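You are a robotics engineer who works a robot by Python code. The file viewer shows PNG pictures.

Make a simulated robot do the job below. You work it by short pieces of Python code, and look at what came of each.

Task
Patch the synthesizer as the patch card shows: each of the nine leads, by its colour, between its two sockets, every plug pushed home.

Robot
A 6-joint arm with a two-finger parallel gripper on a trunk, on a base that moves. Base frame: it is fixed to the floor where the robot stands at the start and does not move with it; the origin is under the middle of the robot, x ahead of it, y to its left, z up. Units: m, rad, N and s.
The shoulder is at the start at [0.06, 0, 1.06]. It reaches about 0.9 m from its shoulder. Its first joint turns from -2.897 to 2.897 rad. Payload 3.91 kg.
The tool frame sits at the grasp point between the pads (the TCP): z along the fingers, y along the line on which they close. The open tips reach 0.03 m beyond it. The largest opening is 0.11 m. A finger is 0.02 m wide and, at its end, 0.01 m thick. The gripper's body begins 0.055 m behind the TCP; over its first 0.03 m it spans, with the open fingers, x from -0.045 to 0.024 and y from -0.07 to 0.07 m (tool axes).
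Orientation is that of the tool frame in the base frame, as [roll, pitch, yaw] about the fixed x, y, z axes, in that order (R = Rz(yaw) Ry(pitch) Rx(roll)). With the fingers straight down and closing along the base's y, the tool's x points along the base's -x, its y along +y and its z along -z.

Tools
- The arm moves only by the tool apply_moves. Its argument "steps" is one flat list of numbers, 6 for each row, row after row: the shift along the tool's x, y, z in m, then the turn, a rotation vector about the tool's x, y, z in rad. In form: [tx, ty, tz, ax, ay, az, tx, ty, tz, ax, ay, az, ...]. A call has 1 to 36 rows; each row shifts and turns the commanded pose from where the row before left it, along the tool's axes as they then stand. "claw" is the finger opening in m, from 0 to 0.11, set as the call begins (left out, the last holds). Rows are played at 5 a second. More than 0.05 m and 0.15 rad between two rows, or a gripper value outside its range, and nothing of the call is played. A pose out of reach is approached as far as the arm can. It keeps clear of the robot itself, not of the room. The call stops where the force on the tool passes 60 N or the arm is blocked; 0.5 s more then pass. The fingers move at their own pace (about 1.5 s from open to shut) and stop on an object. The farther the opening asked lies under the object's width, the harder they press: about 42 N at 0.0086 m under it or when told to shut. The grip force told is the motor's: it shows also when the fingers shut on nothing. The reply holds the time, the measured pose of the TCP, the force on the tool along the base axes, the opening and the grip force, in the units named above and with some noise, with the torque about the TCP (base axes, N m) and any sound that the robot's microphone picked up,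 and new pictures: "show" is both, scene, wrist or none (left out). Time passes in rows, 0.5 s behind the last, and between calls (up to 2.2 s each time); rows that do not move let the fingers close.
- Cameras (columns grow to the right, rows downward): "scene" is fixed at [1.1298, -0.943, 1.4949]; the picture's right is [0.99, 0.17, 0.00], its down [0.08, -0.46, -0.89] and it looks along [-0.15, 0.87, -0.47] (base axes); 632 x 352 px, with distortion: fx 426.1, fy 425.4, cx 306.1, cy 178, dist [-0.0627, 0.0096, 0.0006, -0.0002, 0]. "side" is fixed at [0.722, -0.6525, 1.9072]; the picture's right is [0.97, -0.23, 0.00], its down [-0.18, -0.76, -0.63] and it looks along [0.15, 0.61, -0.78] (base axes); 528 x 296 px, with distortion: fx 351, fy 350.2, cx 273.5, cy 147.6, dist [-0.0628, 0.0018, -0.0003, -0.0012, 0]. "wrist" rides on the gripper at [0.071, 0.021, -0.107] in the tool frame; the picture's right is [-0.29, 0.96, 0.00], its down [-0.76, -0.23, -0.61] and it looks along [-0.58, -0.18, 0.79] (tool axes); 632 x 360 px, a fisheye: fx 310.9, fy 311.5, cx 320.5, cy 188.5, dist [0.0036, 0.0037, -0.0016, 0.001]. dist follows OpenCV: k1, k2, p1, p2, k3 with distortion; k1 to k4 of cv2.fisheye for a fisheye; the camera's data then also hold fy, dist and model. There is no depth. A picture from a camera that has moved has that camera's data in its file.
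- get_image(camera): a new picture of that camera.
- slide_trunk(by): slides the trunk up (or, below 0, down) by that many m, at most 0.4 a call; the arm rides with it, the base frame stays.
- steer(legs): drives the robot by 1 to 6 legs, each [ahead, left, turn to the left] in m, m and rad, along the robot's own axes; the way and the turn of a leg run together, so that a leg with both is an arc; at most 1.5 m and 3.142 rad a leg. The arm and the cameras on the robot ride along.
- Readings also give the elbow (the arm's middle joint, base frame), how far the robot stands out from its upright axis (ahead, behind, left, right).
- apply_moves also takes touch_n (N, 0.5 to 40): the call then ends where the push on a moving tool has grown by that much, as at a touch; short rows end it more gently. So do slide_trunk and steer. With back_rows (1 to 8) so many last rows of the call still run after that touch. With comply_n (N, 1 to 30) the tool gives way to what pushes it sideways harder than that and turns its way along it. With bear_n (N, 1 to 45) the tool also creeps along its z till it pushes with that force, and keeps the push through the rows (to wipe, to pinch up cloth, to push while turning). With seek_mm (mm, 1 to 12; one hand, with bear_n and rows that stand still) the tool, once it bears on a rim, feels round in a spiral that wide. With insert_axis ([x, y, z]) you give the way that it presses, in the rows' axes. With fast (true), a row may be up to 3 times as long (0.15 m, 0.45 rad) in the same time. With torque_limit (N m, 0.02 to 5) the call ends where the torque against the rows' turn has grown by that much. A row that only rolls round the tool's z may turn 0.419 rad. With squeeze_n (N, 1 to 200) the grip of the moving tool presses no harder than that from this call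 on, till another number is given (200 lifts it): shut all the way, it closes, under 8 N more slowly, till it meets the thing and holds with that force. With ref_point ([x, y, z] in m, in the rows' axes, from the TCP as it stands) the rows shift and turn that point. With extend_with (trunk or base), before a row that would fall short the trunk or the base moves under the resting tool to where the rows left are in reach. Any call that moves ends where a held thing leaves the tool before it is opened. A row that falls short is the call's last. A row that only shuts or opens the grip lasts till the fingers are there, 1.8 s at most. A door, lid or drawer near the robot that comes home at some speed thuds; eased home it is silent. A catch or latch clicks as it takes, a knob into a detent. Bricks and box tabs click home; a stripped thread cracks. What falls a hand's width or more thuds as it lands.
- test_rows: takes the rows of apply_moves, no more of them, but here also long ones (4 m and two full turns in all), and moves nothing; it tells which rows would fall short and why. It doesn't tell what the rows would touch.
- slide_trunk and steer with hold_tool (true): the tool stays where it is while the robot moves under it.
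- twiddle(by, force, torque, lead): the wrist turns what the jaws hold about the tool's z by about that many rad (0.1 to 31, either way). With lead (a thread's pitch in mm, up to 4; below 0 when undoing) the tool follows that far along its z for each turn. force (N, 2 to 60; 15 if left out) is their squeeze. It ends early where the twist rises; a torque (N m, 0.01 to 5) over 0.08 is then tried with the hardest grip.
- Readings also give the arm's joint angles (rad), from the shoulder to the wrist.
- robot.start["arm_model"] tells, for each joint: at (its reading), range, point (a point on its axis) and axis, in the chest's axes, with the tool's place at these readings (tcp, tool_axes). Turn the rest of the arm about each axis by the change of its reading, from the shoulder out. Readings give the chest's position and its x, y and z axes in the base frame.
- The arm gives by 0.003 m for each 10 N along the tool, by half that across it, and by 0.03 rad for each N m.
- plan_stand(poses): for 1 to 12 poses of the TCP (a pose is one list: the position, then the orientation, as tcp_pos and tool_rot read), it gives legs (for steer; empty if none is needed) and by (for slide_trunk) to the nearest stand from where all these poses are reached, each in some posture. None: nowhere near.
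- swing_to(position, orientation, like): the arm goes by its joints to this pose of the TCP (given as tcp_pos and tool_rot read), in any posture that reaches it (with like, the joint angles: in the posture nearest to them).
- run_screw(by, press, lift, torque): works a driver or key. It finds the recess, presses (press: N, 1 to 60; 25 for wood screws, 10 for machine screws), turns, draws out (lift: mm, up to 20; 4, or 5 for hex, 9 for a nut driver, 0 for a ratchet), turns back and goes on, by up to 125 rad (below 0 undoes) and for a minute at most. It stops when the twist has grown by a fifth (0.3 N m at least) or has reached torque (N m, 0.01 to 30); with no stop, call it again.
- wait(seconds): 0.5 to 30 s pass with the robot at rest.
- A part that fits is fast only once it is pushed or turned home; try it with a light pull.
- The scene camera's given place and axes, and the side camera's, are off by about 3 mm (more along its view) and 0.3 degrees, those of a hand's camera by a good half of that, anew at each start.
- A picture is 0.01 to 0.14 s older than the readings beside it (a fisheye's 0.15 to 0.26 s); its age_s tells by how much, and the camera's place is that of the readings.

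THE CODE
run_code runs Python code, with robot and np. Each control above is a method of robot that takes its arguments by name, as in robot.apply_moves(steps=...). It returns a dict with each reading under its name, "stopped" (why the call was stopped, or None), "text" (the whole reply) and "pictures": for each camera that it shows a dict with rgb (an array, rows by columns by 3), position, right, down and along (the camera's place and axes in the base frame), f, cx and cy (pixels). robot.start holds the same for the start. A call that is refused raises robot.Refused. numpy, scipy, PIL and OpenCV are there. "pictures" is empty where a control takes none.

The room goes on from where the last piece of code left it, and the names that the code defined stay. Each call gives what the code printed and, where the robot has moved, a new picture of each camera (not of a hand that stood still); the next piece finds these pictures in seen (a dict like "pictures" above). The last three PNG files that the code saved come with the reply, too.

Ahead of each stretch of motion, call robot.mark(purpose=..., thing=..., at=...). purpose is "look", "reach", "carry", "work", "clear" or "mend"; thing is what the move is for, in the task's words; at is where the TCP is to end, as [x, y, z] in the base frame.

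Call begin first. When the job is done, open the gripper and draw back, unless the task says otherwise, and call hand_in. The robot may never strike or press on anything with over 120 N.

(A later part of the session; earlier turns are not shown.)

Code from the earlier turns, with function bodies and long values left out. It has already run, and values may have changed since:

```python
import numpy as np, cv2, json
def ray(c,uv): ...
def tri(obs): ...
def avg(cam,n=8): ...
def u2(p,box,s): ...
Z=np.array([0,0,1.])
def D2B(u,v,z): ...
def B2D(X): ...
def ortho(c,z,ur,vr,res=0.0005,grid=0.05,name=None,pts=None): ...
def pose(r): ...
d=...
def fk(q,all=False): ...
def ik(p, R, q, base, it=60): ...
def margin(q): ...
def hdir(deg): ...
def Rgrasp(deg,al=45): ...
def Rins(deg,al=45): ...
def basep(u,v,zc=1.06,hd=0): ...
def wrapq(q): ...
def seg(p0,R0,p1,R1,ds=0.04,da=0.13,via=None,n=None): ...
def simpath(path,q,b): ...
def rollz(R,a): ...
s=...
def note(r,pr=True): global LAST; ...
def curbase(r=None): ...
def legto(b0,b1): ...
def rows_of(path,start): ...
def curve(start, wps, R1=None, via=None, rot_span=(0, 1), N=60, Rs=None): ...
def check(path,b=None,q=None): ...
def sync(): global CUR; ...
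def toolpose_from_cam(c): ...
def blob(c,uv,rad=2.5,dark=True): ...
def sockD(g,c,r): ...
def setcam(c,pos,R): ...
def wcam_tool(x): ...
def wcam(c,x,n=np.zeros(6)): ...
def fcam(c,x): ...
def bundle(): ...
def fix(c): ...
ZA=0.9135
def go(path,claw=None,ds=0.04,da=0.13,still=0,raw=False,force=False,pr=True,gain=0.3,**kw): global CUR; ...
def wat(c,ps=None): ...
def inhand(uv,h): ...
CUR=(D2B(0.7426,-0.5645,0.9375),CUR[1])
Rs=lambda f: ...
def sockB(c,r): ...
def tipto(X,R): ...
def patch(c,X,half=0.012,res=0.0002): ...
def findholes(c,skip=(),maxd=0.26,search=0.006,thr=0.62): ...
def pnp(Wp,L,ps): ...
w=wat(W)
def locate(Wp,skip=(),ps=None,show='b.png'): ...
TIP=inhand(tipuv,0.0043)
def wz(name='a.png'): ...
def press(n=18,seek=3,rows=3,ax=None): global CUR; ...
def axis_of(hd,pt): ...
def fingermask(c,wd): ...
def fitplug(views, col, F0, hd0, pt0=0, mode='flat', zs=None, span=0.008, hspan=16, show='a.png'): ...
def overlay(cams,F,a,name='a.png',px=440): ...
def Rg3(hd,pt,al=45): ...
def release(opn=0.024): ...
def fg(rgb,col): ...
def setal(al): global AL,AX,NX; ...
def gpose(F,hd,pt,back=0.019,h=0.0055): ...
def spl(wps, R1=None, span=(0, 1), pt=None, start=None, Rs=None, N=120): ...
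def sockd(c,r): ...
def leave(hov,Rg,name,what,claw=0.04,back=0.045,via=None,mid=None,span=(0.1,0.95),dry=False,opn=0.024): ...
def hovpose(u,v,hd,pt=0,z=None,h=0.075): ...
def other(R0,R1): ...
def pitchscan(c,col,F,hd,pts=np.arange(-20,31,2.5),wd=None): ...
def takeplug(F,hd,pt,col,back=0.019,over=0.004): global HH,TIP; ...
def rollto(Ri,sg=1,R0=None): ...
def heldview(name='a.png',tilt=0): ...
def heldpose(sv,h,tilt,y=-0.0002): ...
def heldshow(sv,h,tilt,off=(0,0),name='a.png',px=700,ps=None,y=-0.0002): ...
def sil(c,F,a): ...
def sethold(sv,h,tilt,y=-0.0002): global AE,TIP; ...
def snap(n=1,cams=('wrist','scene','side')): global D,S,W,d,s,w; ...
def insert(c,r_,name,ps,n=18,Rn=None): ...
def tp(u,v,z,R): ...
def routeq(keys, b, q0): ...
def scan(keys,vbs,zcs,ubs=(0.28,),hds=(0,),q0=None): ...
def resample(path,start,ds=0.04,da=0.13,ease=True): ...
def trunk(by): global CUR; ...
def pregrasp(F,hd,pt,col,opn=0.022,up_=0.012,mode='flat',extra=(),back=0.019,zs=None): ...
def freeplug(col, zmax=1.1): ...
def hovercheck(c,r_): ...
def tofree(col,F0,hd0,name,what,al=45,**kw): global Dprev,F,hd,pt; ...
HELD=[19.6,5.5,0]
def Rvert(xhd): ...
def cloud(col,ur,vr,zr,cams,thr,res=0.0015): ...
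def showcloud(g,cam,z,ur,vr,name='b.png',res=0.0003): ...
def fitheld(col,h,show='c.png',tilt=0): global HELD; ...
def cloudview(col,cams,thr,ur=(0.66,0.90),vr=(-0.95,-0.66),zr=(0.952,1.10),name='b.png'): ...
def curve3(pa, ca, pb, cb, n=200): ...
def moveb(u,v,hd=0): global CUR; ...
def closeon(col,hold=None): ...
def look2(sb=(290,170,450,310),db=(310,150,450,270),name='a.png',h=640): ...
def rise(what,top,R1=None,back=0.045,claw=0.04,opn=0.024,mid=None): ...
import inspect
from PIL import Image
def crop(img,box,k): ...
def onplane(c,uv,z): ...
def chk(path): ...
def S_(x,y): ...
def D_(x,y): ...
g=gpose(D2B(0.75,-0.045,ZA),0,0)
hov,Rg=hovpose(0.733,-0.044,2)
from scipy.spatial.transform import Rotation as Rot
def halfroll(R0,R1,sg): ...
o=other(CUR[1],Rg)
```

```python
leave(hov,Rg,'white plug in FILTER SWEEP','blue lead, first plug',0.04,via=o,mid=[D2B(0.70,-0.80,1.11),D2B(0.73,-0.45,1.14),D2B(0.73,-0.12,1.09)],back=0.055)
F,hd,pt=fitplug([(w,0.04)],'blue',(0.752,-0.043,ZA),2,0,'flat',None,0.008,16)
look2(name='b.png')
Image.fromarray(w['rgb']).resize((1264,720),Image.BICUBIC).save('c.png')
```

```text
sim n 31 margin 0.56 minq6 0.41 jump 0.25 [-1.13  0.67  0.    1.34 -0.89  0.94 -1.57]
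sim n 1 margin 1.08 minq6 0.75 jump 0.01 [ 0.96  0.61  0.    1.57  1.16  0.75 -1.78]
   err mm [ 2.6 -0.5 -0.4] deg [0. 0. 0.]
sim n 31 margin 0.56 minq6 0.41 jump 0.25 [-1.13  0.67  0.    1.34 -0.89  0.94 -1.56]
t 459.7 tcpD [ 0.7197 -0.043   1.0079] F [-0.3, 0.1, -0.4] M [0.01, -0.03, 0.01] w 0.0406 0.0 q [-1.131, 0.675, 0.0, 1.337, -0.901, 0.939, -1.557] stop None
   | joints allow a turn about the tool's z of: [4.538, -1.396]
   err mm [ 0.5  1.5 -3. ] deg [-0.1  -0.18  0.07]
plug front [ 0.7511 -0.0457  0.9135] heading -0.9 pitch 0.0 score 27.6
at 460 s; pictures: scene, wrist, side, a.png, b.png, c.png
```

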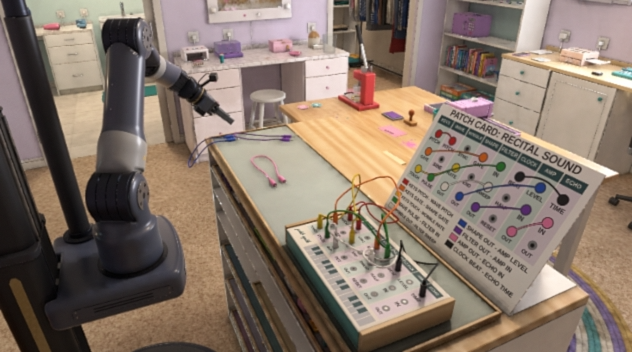

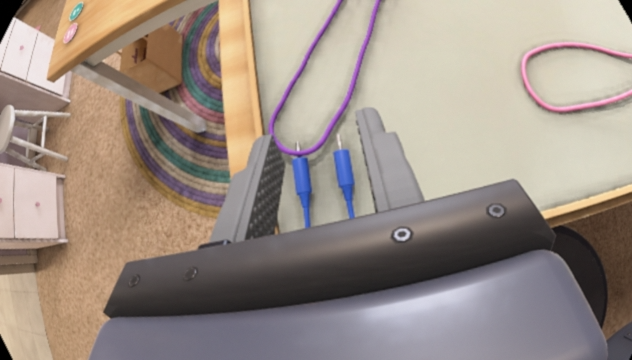

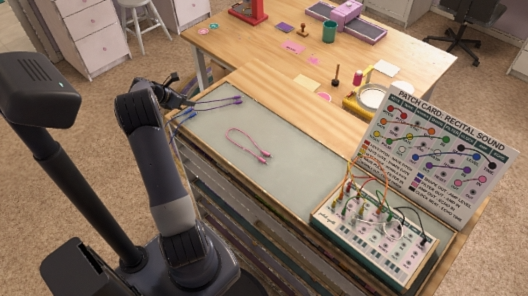

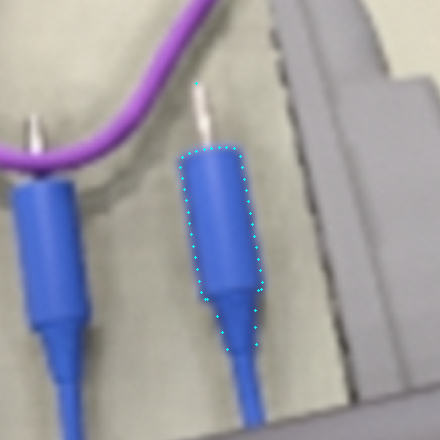

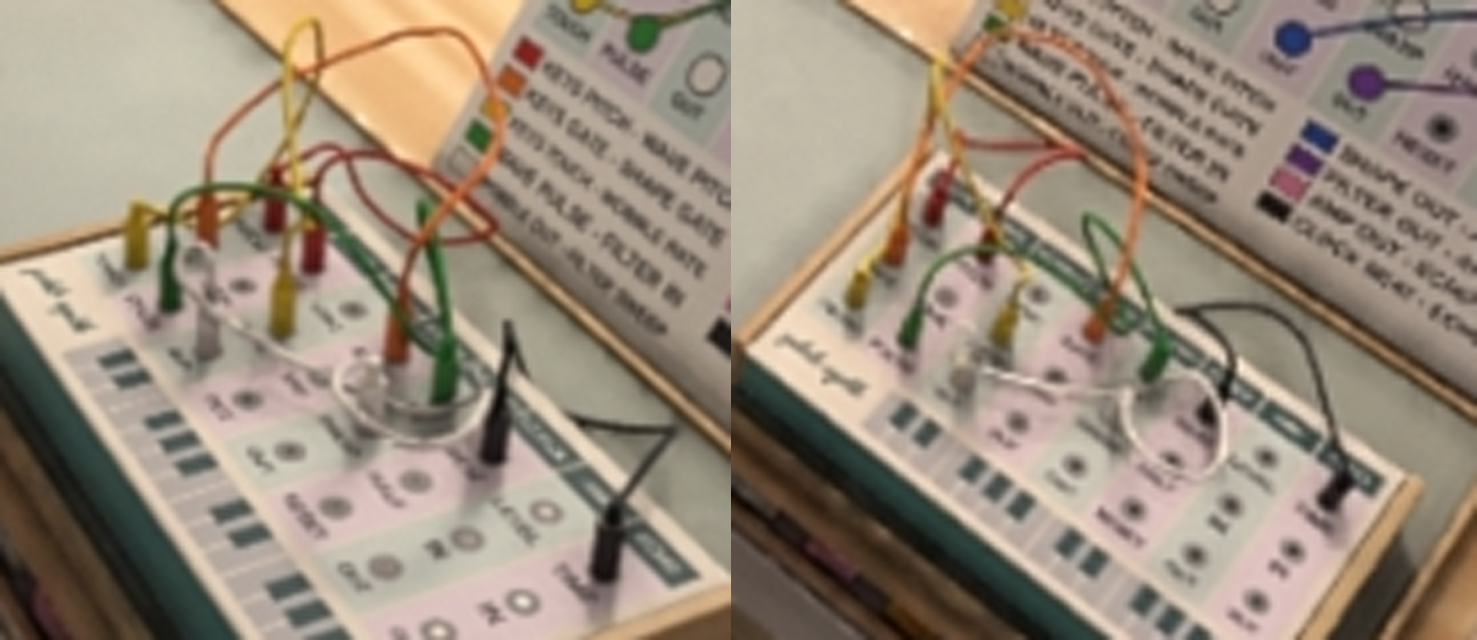

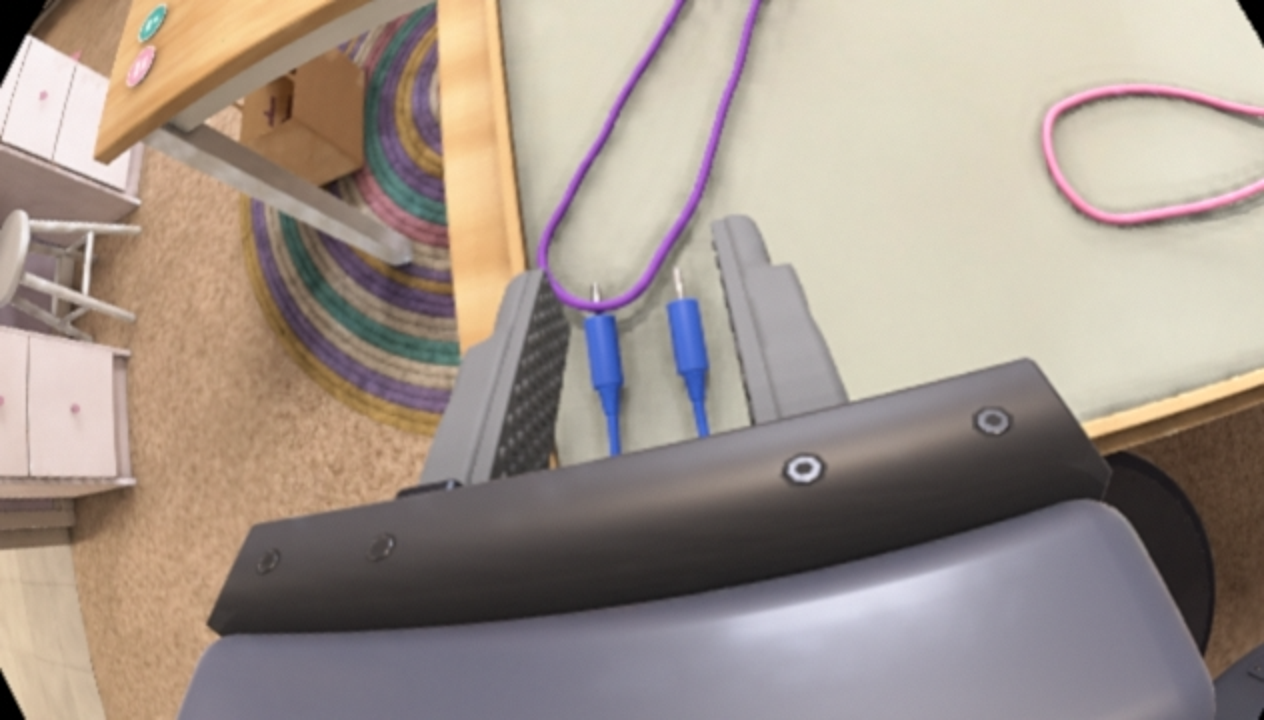

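```python
robot.mark(purpose='reach',thing='blue lead, first plug',at=[float(x) for x in gpose(F,hd,0)[0]])
F1,hd1,pt1=pregrasp(F,hd,0,'blue',0.02)
print(np.linalg.norm(F1-F),hd1-hd)
if np.linalg.norm(F1-F)<0.004 and abs(hd1-hd)<4:
    ok=takeplug(F1,hd1,0,'blue'); print(ok,HELD,AE)
```

```text
sim n 5 margin 1.07 minq6 0.89 jump 0.06 [-1.13  0.78  0.    1.37 -0.98  0.89 -1.39]
   err mm [ 0.6 -1.2 -0.8] deg [-0.27 -0.22  0.35]
plug front [ 0.7512 -0.0435  0.9135] heading -1.5 pitch 0.0 score 27.0
0.0022315789581449567 -0.6988860033014248
sim n 9 margin 1.11 minq6 0.89 jump 0.02 [-1.14  0.81  0.    1.36 -0.99  0.89 -1.35]
t 463.5 tcpD [ 0.7174 -0.0438  0.9365] F [0.6, -0.8, 0.3] M [0.03, 0.04, 0.01] w 0.0205 0.1 q [-1.143, 0.801, 0.0, 1.367, -0.991, 0.897, -1.346] stop stopped in row 7: the force on the tool changed by as much as was asked; the commanded pose now lies on the row's line, as far along as the tool got
   | joints allow a turn about the tool's z of: [4.363, -1.571]
   | stopped in row 7: the force on the tool changed by as much as was asked; the commanded pose now lies on the row's line, as far along as the tool got
   err mm [-1.1 -1.2  4.1] deg [ 0.13 -0.16  0.04]
touch at mm 0.6274710513520798
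sim n 1 margin 1.11 minq6 0.89 jump 0.01 [-1.14  0.8   0.    1.36 -0.99  0.89 -1.36]
t 464.6 tcpD [ 0.717  -0.0436  0.9363] F [-0.5, 0.7, 2.2] M [0.03, -0.01, 0.0] w 0.0104 42.3 q [-1.143, 0.803, 0.0, 1.367, -0.991, 0.897, -1.346] stop None
   | mean force: [-0.1, 0.17, 1.45]
   | joints allow a turn about the tool's z of: [4.363, -1.571]
   err mm [-1.2 -0.  -0.3] deg [ 0.09 -0.11  0.03]
held: front 20.0 mm, y -0.06 mm, yaw -0.1 deg, score 8.2
True [np.float64(19.759478062014168), 5.5, 0] 45
at 465 s; pictures: scene, wrist, side, a.png, c.png
```

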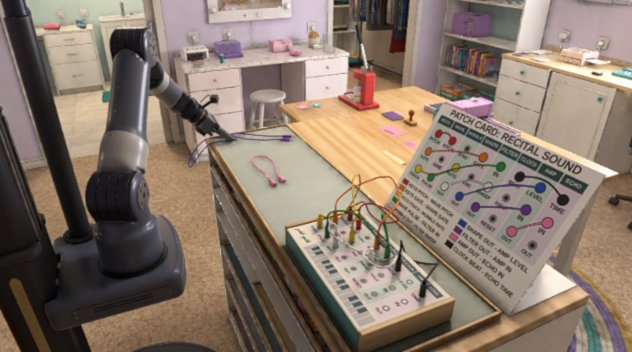

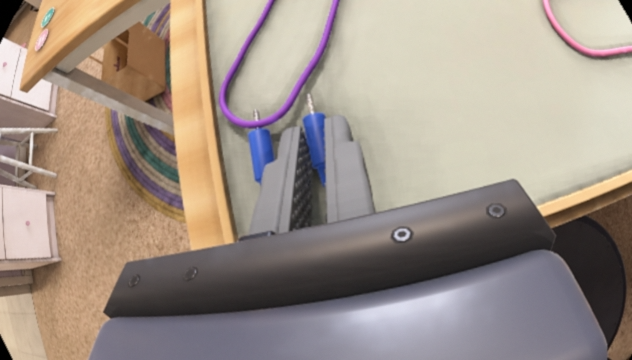

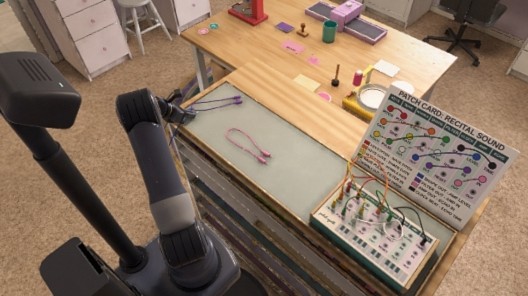

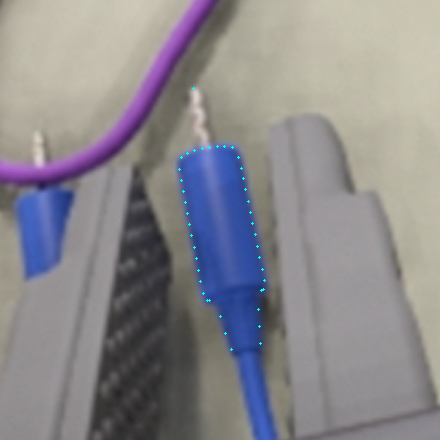

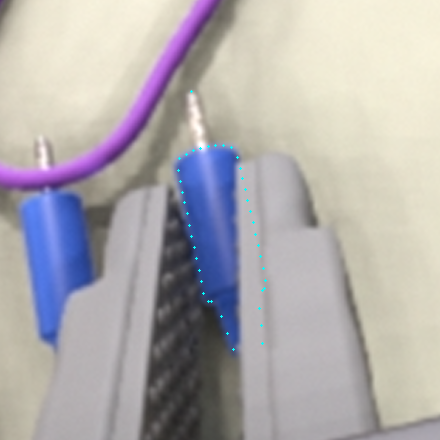

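```python
HELD[1]=5.0;sethold(*HELD)
Ri=Rins(0,AE)
a=sockd(3,2)
robot.mark(purpose='carry',thing='blue lead, first plug to SHAPE OUT',at=[float(x) for x in tp(a[0],a[1],a[2]+0.007,Ri)[0]])
path=spl([(0.762,-0.047,0.96),(0.745,-0.06,1.08),(0.735,-0.075,1.19),(0.745,-0.13,1.27)],Ri,(0.15,1.0),Rs=rollto(Ri,1))
chk(path)
print([np.round(B2D(p+R@TIP)-B2D(p),3).tolist() for p,R in path[::20]])
```

```text
sim n 41 margin 0.52 minq6 0.9 jump 0.07 [-1.04  0.36  0.    0.85 -0.66  1.49  0.94]
margin 0.52 minq5 0.90 jump 0.07 qend [-1.04  0.36  0.    0.85 -0.66  1.49  0.94]
[[0.047, -0.001, -0.023], [0.047, -0.003, -0.023], [0.044, -0.012, -0.026], [0.038, -0.018, -0.032], [0.03, -0.017, -0.04], [0.025, -0.01, -0.045]]
at 465 s; pictures: none, as the robot has not moved
```

```python
go(path,ds=0.025)
snap()
freeplug('blue')
```

```text
sim n 29 margin 0.52 minq6 0.91 jump 0.1 [-1.04  0.36  0.    0.85 -0.66  1.49  0.94]
t 471.0 tcpD [ 0.7235 -0.1276  1.3169] F [0.7, -0.1, -0.1] M [0.0, 0.0, 0.01] w 0.0105 42.0 q [-1.044, 0.367, 0.0, 0.841, -0.661, 1.494, 0.944] stop None
   | joints allow a turn about the tool's z of: [1.92, -3.84]
   err mm [ 1.4  2.2 -0.4] deg [-0.2  -0.11 -0.  ]
free plug [ 0.7894 -0.0914  0.9879] offset from held tip [ 0.044  0.038 -0.282]
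at 473 s; pictures: scene, wrist, side, a.png
```

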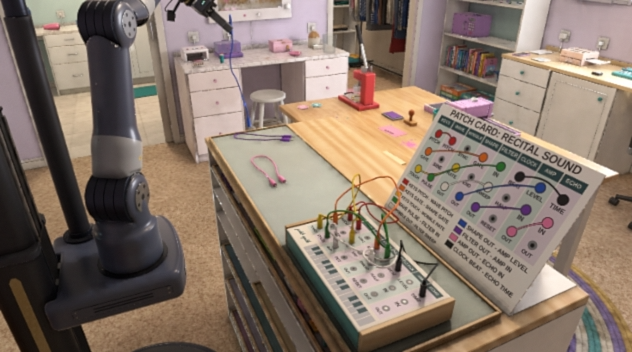

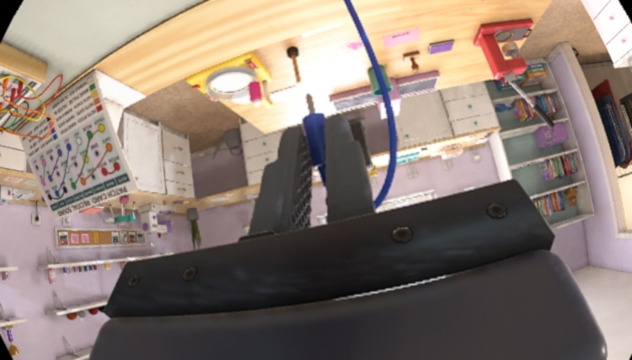

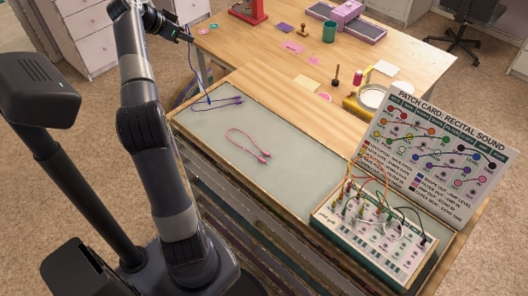

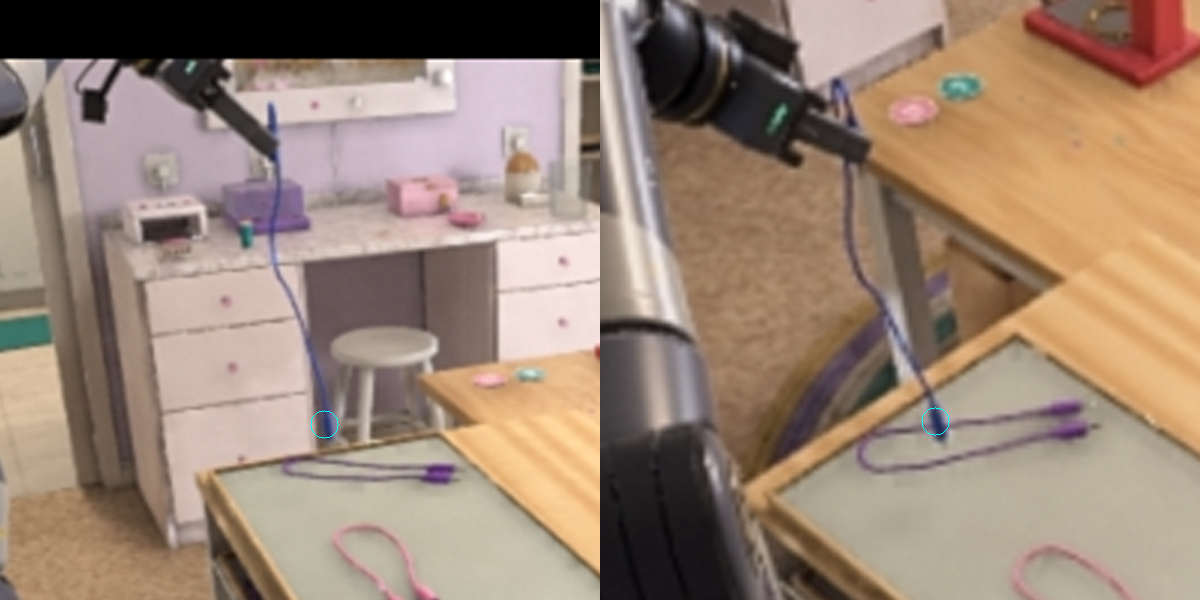

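```python
p1=spl([(0.765,-0.30,1.275),(0.768,-0.46,1.265),(0.765,-0.525,1.24)],Ri)
p2=spl([(0.763,-0.54,1.205),(0.755,-0.585,1.155),(0.735,-0.67,1.085),(0.718,-0.76,1.03),(0.730,-0.814,0.995),(a[0]-0.006,a[1],0.972),(a[0],a[1],a[2]+0.007)],Ri,start=p1[-1])
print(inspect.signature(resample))
rows=resample(CUR,p1,0.035,0.13)+resample(p1[-1],p2,0.02,0.13)
print(len(rows)); chk(p1+p2)
```

```text
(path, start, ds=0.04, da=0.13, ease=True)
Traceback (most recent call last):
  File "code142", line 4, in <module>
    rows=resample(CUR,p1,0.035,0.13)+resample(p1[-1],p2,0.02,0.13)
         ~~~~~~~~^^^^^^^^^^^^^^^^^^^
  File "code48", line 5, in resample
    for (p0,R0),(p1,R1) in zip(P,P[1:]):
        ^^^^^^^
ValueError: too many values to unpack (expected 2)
at 473 s; pictures: none, as the robot has not moved
```

```python
go(p1,ds=0.035)
p2=spl([(0.763,-0.54,1.205),(0.755,-0.585,1.155),(0.735,-0.67,1.085),(0.718,-0.76,1.03),(0.730,-0.814,0.995),(a[0]-0.006,a[1],0.972),(a[0],a[1],a[2]+0.007)],Ri)
go(p2,ds=0.02,still=2)
ps=hovercheck(3,2)
```

```text
sim n 14 margin 0.53 minq6 1.06 jump 0.14 [ 0.12 -0.18  0.    1.49  0.1   1.06 -0.13]
t 476.1 tcpD [ 0.7419 -0.5253  1.2863] F [1.0, 0.1, -0.1] M [0.0, 0.0, -0.01] w 0.0105 41.9 q [0.119, -0.19, 0.0, 1.494, 0.089, 1.058, -0.124] stop None
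   | joints allow a turn about the tool's z of: [3.142, -2.793]
   err mm [-0.1 -0.5 -1. ] deg [-0.16  0.06 -0.34]
sim n 24 margin 0.79 minq6 0.75 jump 0.1 [ 0.95  0.46  0.    1.69  1.    0.75 -1.63]
t 482.2 tcpD [ 0.7391 -0.8212  1.0067] F [0.2, 0.1, -0.4] M [0.0, -0.02, 0.0] w 0.0105 42.3 q [0.955, 0.45, 0.0, 1.702, 1.004, 0.747, -1.632] stop None
   | mean force: [-0.02, -0.06, -0.14]
   | joints allow a turn about the tool's z of: [4.538, -1.396]
   err mm [-1.2  0.  -1.2] deg [-0.1   0.1  -0.37]
pnp n 3 shift mm [-1.23 -0.43 -0.57] rot deg [ 0.13  0.   -0.08] res [0.1 0.1 0.1]
pnp n 7 shift mm [-1.04 -0.38 -0.71] rot deg [ 0.05 -0.01 -0.13] res [0.1 0.  0.1 0.1 0.3 0.2 0. ]
tip-socket mm [-1.417  -0.4364  5.9189]
at 482 s; pictures: scene, wrist, side, b.png, a.png
```

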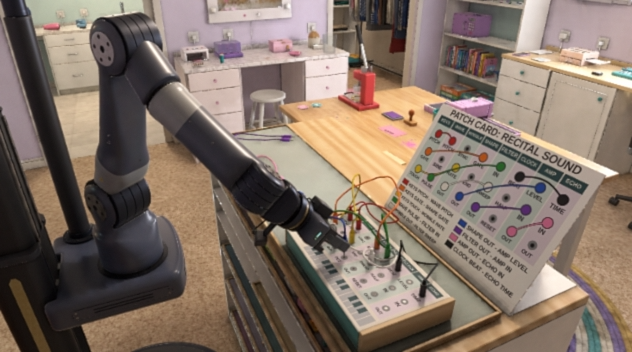

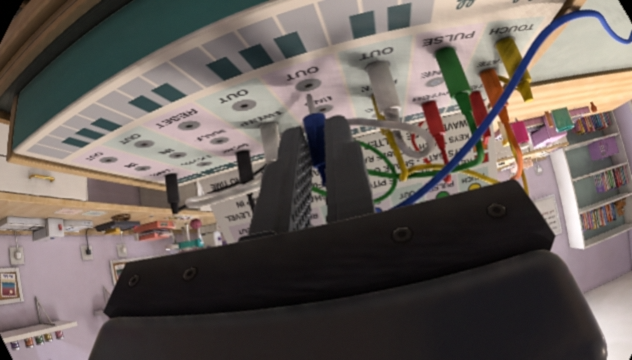

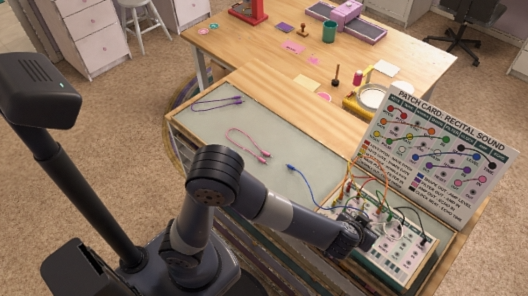

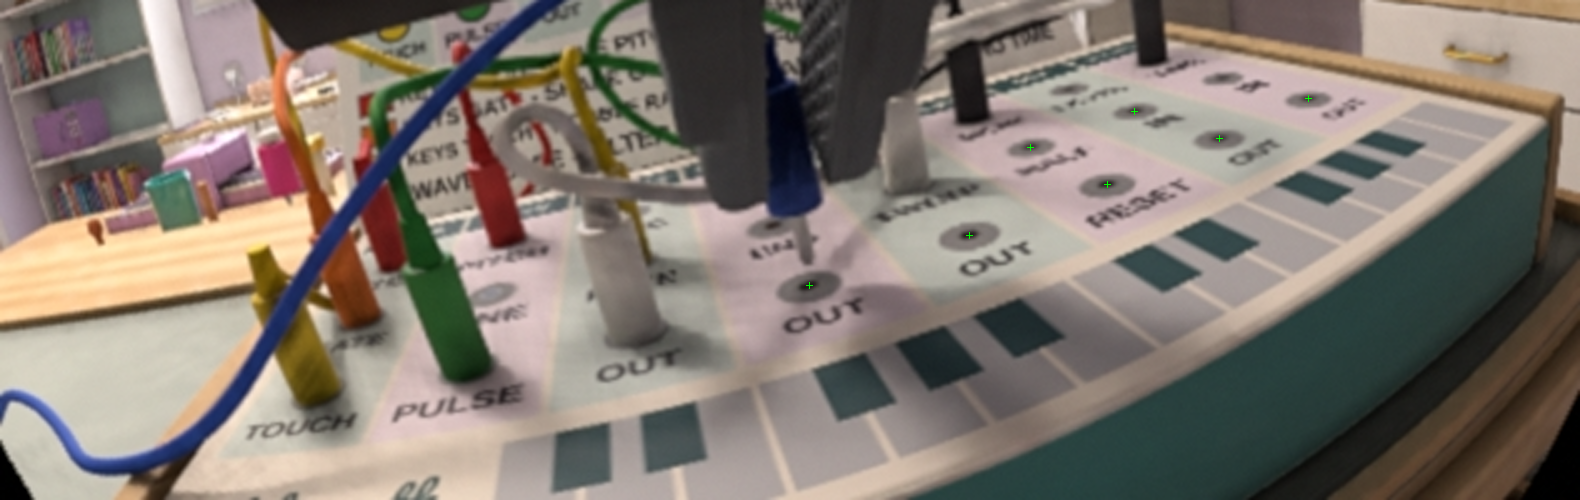

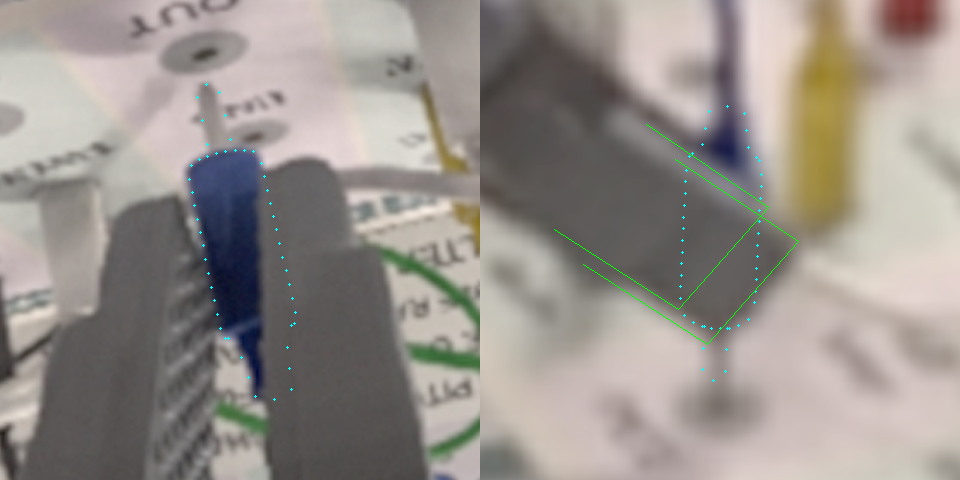

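```python
insert(3,2,'blue plug into SHAPE OUT',ps)
ortho(d,ZA,(0.68,0.98),(-0.72,-0.36),res=0.0004,name='b.png')
```

```text
sim n 2 margin 0.96 minq6 0.74 jump 0.01 [ 0.95  0.47  0.    1.69  1.01  0.74 -1.64]
   err mm [-0.2 -0.2 -0.6] deg [ 0.07  0.09 -0.07]
t 487.9 tcpD [ 0.7394 -0.8212  0.9872] F [-3.0, -0.2, 2.6] M [0.05, 0.06, 0.04] w 0.0105 41.9 q [0.967, 0.49, 0.0, 1.747, 1.157, 0.721, -1.81] stop stopped in row 3: it sank and bears again, or is held from two sides; the commanded pose is now the measured one
   | mean force: [-0.97, -0.44, 7.08]
   | joints allow a turn about the tool's z of: [4.712, -1.047]
   | the tool went since the first touch: [-0.001, -0.0006, -0.0071]
   | heard: snap
   | stopped in row 3: it sank and bears again, or is held from two sides; the commanded pose is now the measured one
moved mm [ -1.8298  -0.228  -14.3   ]
no pnp operands could not be broadcast together with shapes (1,0) (3,)
at 488 s; pictures: scene, wrist, side, b.png
```

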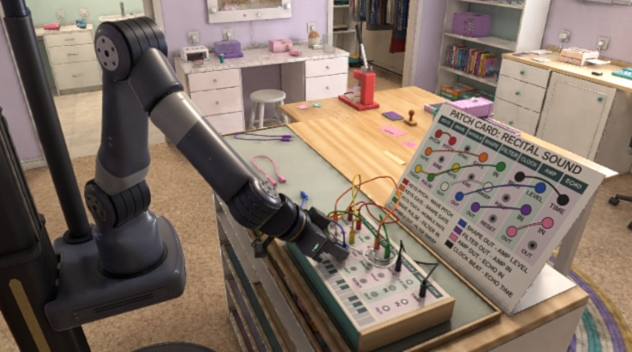

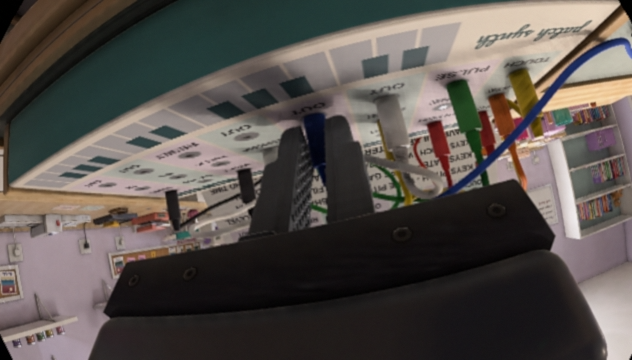

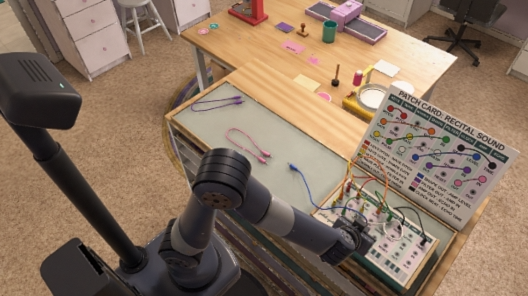

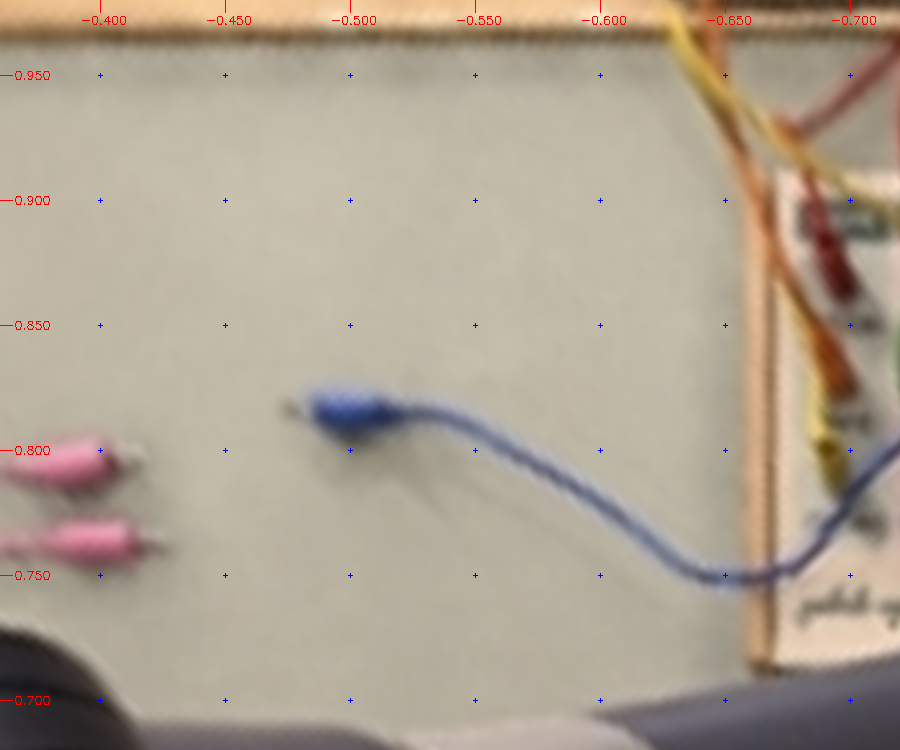

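```python
F,hd,pt=fitplug([(d,None),(s,None)],'blue',(0.816,-0.487,ZA),95,12,'rest',None,0.006,16)
A=crop(s['rgb'],(285,180,325,220),12); B=crop(d['rgb'],(280,155,320,195),12)
im=Image.new('RGB',(960,480)); im.paste(A,(0,0)); im.paste(B,(480,0)); im.save('b.png')
```

```text
plug front [ 0.8159 -0.4904  0.9133] heading 77.2 pitch 16.3 score 35.0
at 488 s; pictures: a.png, b.png
```

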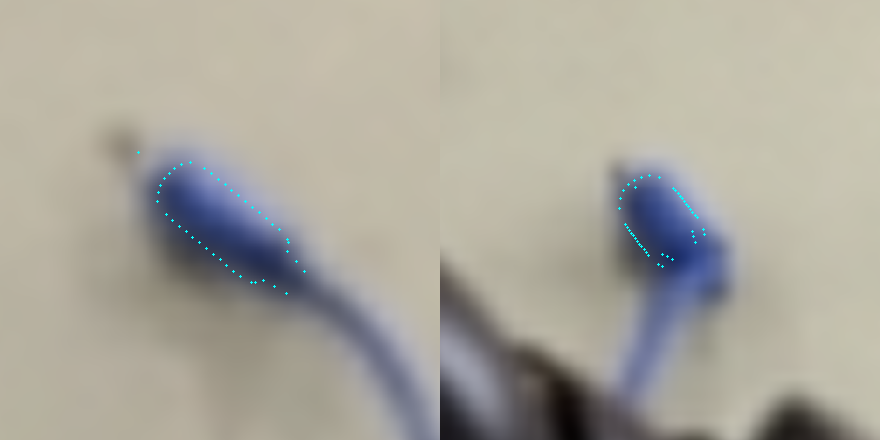

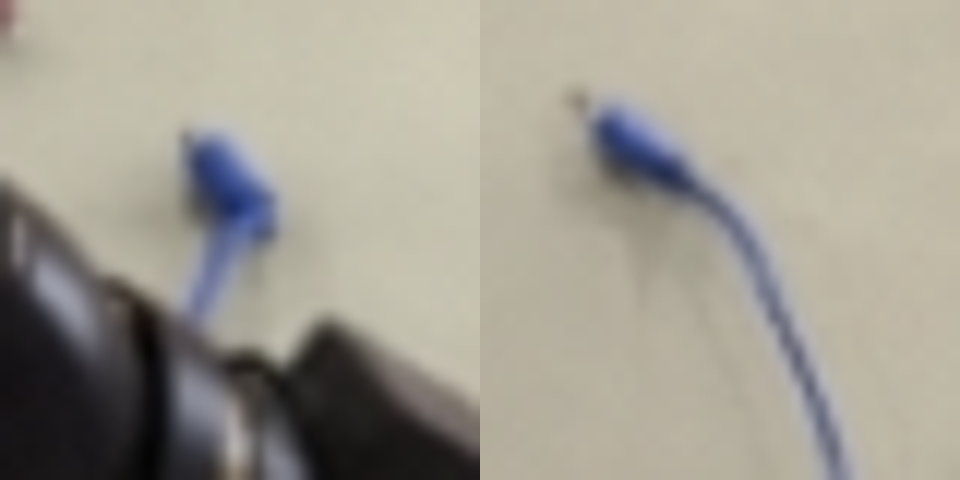

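```python
for nm,ob in [('pin',[(s,(285+187.5/12-.5,180+137.5/12-.5)),(d,(280+97.5/12-.5,155+102.5/12-.5))]),('rel',[(s,(285+260/12-.5,180+220/12-.5)),(d,(280+210.5/12-.5,155+183.5/12-.5))])]:
    X,res=tri(ob); print(nm,B2D(X),res)
setal(45)
c_=B2D(D2B(0.816,-0.489,ZA)-0.019*hdir(82))
hov,Rg=hovpose(c_[0],c_[1],82,8)
Dprev=d
r_=leave(hov,Rg,'blue plug in SHAPE OUT','blue lead, second plug',0.045,mid=[D2B(0.68,-0.79,1.10),D2B(0.75,-0.62,1.11)],back=0.05,dry=True)
```

```text
pin [ 0.8161 -0.4757  0.9124] [array([-0.09,  0.06]), array([ 0.06, -0.06])]
rel [ 0.8147 -0.5203  0.9152] [array([-0.01,  0.01]), array([ 0.01, -0.01])]
sim n 21 margin 0.64 minq6 0.75 jump 0.27 [0.33 0.55 0.   1.46 0.65 1.33 1.16]
at 488 s; pictures: none, as the robot has not moved
```

```python
c_=B2D(D2B(0.816,-0.488,ZA)-0.019*hdir(87))
hov,Rg=hovpose(c_[0],c_[1],87,3)
leave(hov,Rg,'blue plug in SHAPE OUT','blue lead, second plug',0.045,mid=[D2B(0.68,-0.79,1.10),D2B(0.75,-0.62,1.11)],back=0.05)
F,hd,pt=fitplug([(w,0.045)],'blue',(0.816,-0.488,ZA),87,0,'flat',None,0.008,16)
pitchscan(s,'blue',F,hd); pitchscan(Dprev,'blue',F,hd); pitchscan(w,'blue',F,hd)
overlay([w,s,Dprev],F,axis_of(hd,0),'b.png')
```

```text
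sim n 21 margin 0.55 minq6 0.75 jump 0.27 [0.35 0.6  0.   1.41 0.7  1.42 1.06]
sim n 1 margin 0.92 minq6 0.73 jump 0.01 [ 0.97  0.49  0.    1.73  1.15  0.73 -1.8 ]
   err mm [ 0.8 -0.5 -3.3] deg [0. 0. 0.]
sim n 21 margin 0.55 minq6 0.75 jump 0.27 [0.35 0.6  0.   1.42 0.7  1.42 1.06]
t 493.8 tcpD [ 0.8157 -0.5194  1.0106] F [-0.1, -0.1, 0.4] M [0.03, -0.02, -0.01] w 0.0444 0.0 q [0.342, 0.602, 0.0, 1.419, 0.702, 1.417, 1.063] stop None
   | joints allow a turn about the tool's z of: [1.92, -4.014]
   err mm [ 1.4  0.1 -1. ] deg [-0.34  0.13  0.13]
plug front [ 0.8151 -0.4879  0.9135] heading 88.2 pitch 0.0 score 24.0
[[2.5, 18.97, 0.64, 0.26], [5.0, 18.94, 0.58, 0.35], [0.0, 18.86, 0.64, 0.02], [7.5, 18.85, 0.61, 0.65]]
[[7.5, 18.14, -0.16, 0.28], [10.0, 18.11, -0.12, 0.47], [5.0, 18.08, -0.09, 0.23], [12.5, 18.03, -0.09, 0.64]]
[[5.0, 20.69, 0.22, 0.22], [7.5, 20.69, 0.4, 0.49], [2.5, 20.68, 0.08, 0.01], [10.0, 20.65, 0.57, 0.7]]
at 494 s; pictures: scene, wrist, side, a.png, b.png
```

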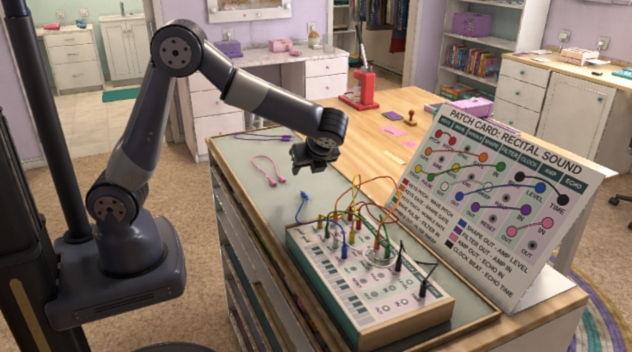

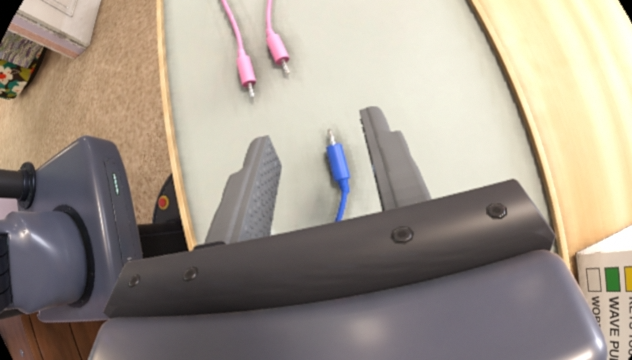

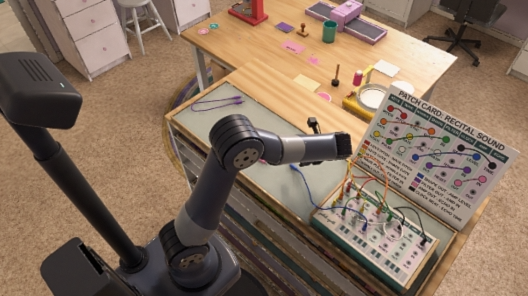

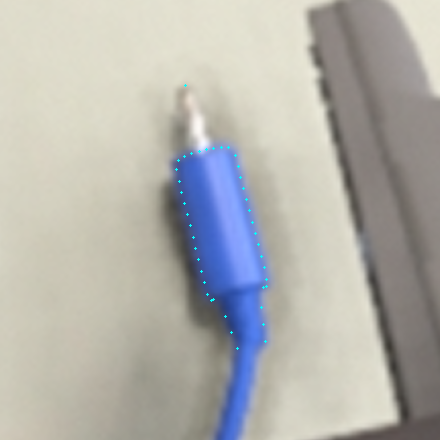

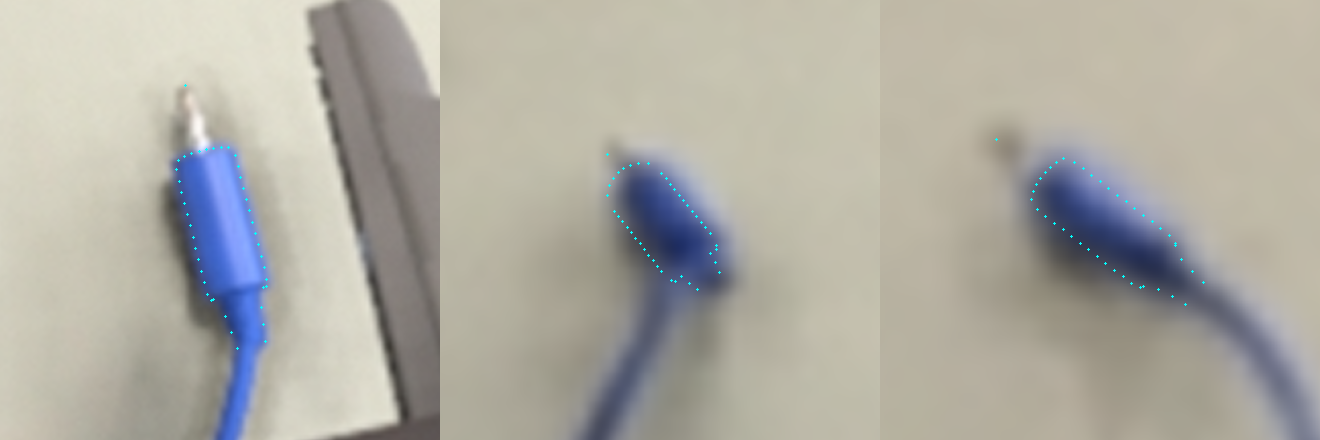

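```python
robot.mark(purpose='reach',thing='blue lead, second plug',at=[float(x) for x in gpose(F,hd,3)[0]])
F1,hd1,pt1=pregrasp(F,hd,3,'blue',0.022)
print(np.linalg.norm(F1-F),hd1-hd,pt1)
pitchscan(w,'blue',F1,hd1)
```

```text
sim n 5 margin 0.6 minq6 1.32 jump 0.04 [0.35 0.71 0.   1.46 0.72 1.32 0.95]
   err mm [-0.5 -1.6 -1.2] deg [-0.28 -0.2  -0.44]
plug front [ 0.8165 -0.4872  0.9135] heading 88.9 pitch 0.0 score 15.2
0.0015673252911901799 0.6875550464224318 0
[[5.0, 18.85, 1.01, 0.64], [2.5, 18.81, 0.71, 0.3], [7.5, 18.79, 1.18, 0.98], [0.0, 18.75, 0.39, -0.06]]
at 495 s; pictures: scene, wrist, side, a.png
```

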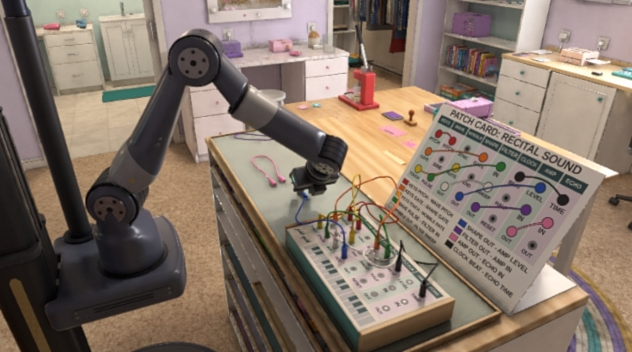

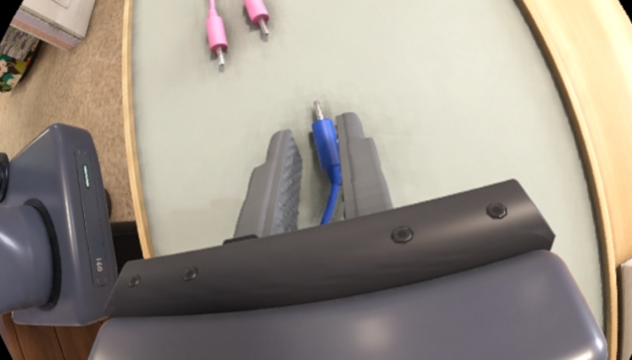

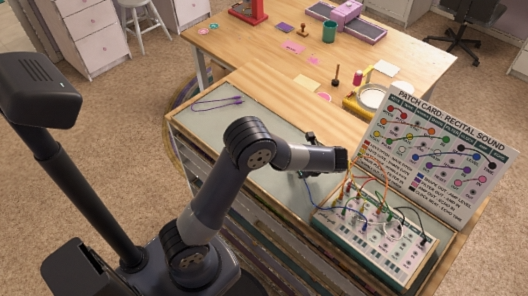

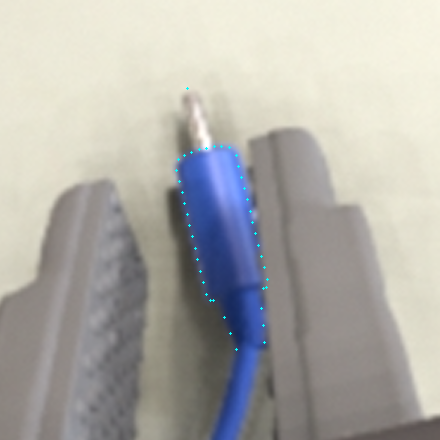

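```python
ok=takeplug(F1,hd1,3,'blue'); print(ok,HELD,AE,HH)
heldshow(*HELD)
```

```text
sim n 9 margin 0.69 minq6 1.3 jump 0.03 [0.34 0.74 0.   1.46 0.72 1.3  0.92]
t 497.1 tcpD [ 0.8165 -0.519   0.9367] F [-0.7, 0.0, 0.2] M [-0.01, -0.05, -0.03] w 0.0216 0.1 q [0.34, 0.731, 0.0, 1.468, 0.721, 1.299, 0.923] stop stopped in row 7: the force on the tool changed by as much as was asked; the commanded pose now lies on the row's line, as far along as the tool got
   | joints allow a turn about the tool's z of: [2.094, -3.84]
   | stopped in row 7: the force on the tool changed by as much as was asked; the commanded pose now lies on the row's line, as far along as the tool got
   err mm [ 0.6 -0.2  2.6] deg [ 0.01 -0.13 -0.12]
touch at mm -0.9862421279708267
sim n 1 margin 0.7 minq6 1.3 jump 0.01 [0.34 0.74 0.   1.46 0.72 1.3  0.92]
t 497.9 tcpD [ 0.8163 -0.5199  0.9377] F [0.4, 0.4, 0.3] M [-0.01, -0.01, 0.0] w 0.0104 41.8 q [0.342, 0.73, 0.0, 1.47, 0.721, 1.299, 0.923] stop None
   | mean force: [0.02, -0.25, -0.16]
   | joints allow a turn about the tool's z of: [2.094, -3.84]
   err mm [ 0.4 -1.   1.1] deg [-0.04 -0.02 -0.  ]
held: front 19.0 mm, y 0.02 mm, yaw 0.6 deg, score 7.3
True [np.float64(18.78496282899285), 5.5, 0] 45 0.0057
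at 498 s; pictures: scene, wrist, side, c.png, a.png
```

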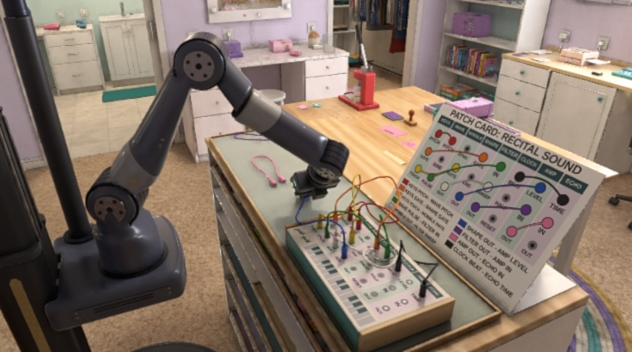

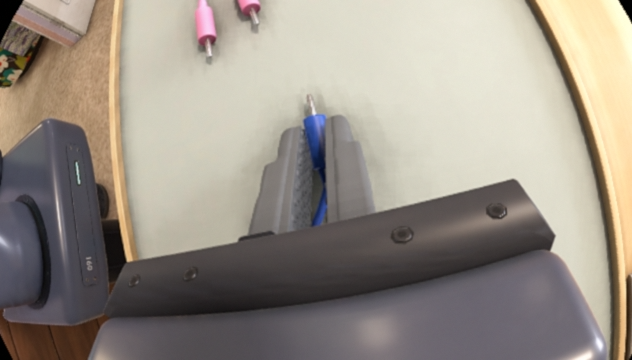

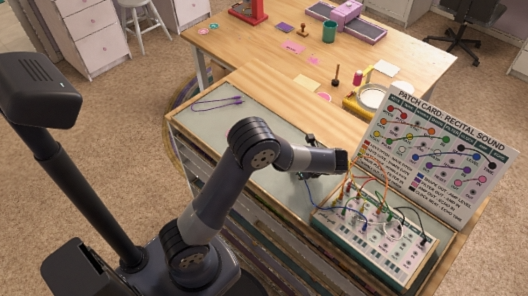

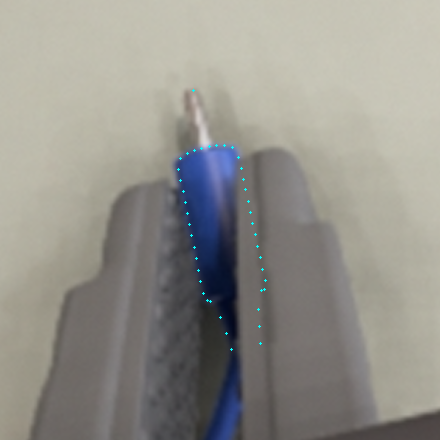

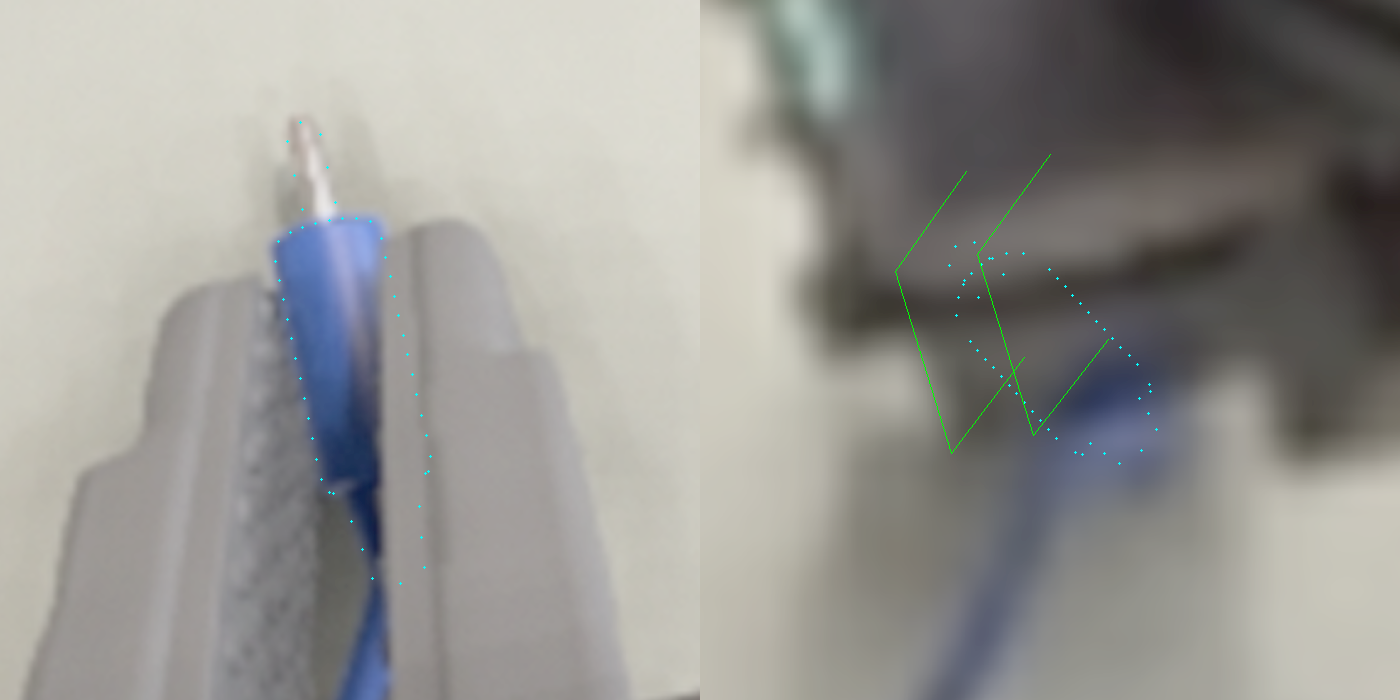

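```python
HELD[1]=5.4;sethold(*HELD)
Ri=Rins(0,AE)
A=crop(s['rgb'],(335,225,445,305),7); B=crop(d['rgb'],(345,195,435,260),8)
im=Image.new('RGB',(1490,560)); im.paste(A,(0,0)); im.paste(B,(770,0)); im.save('b.png')
```

```text
at 498 s; pictures: b.png
```

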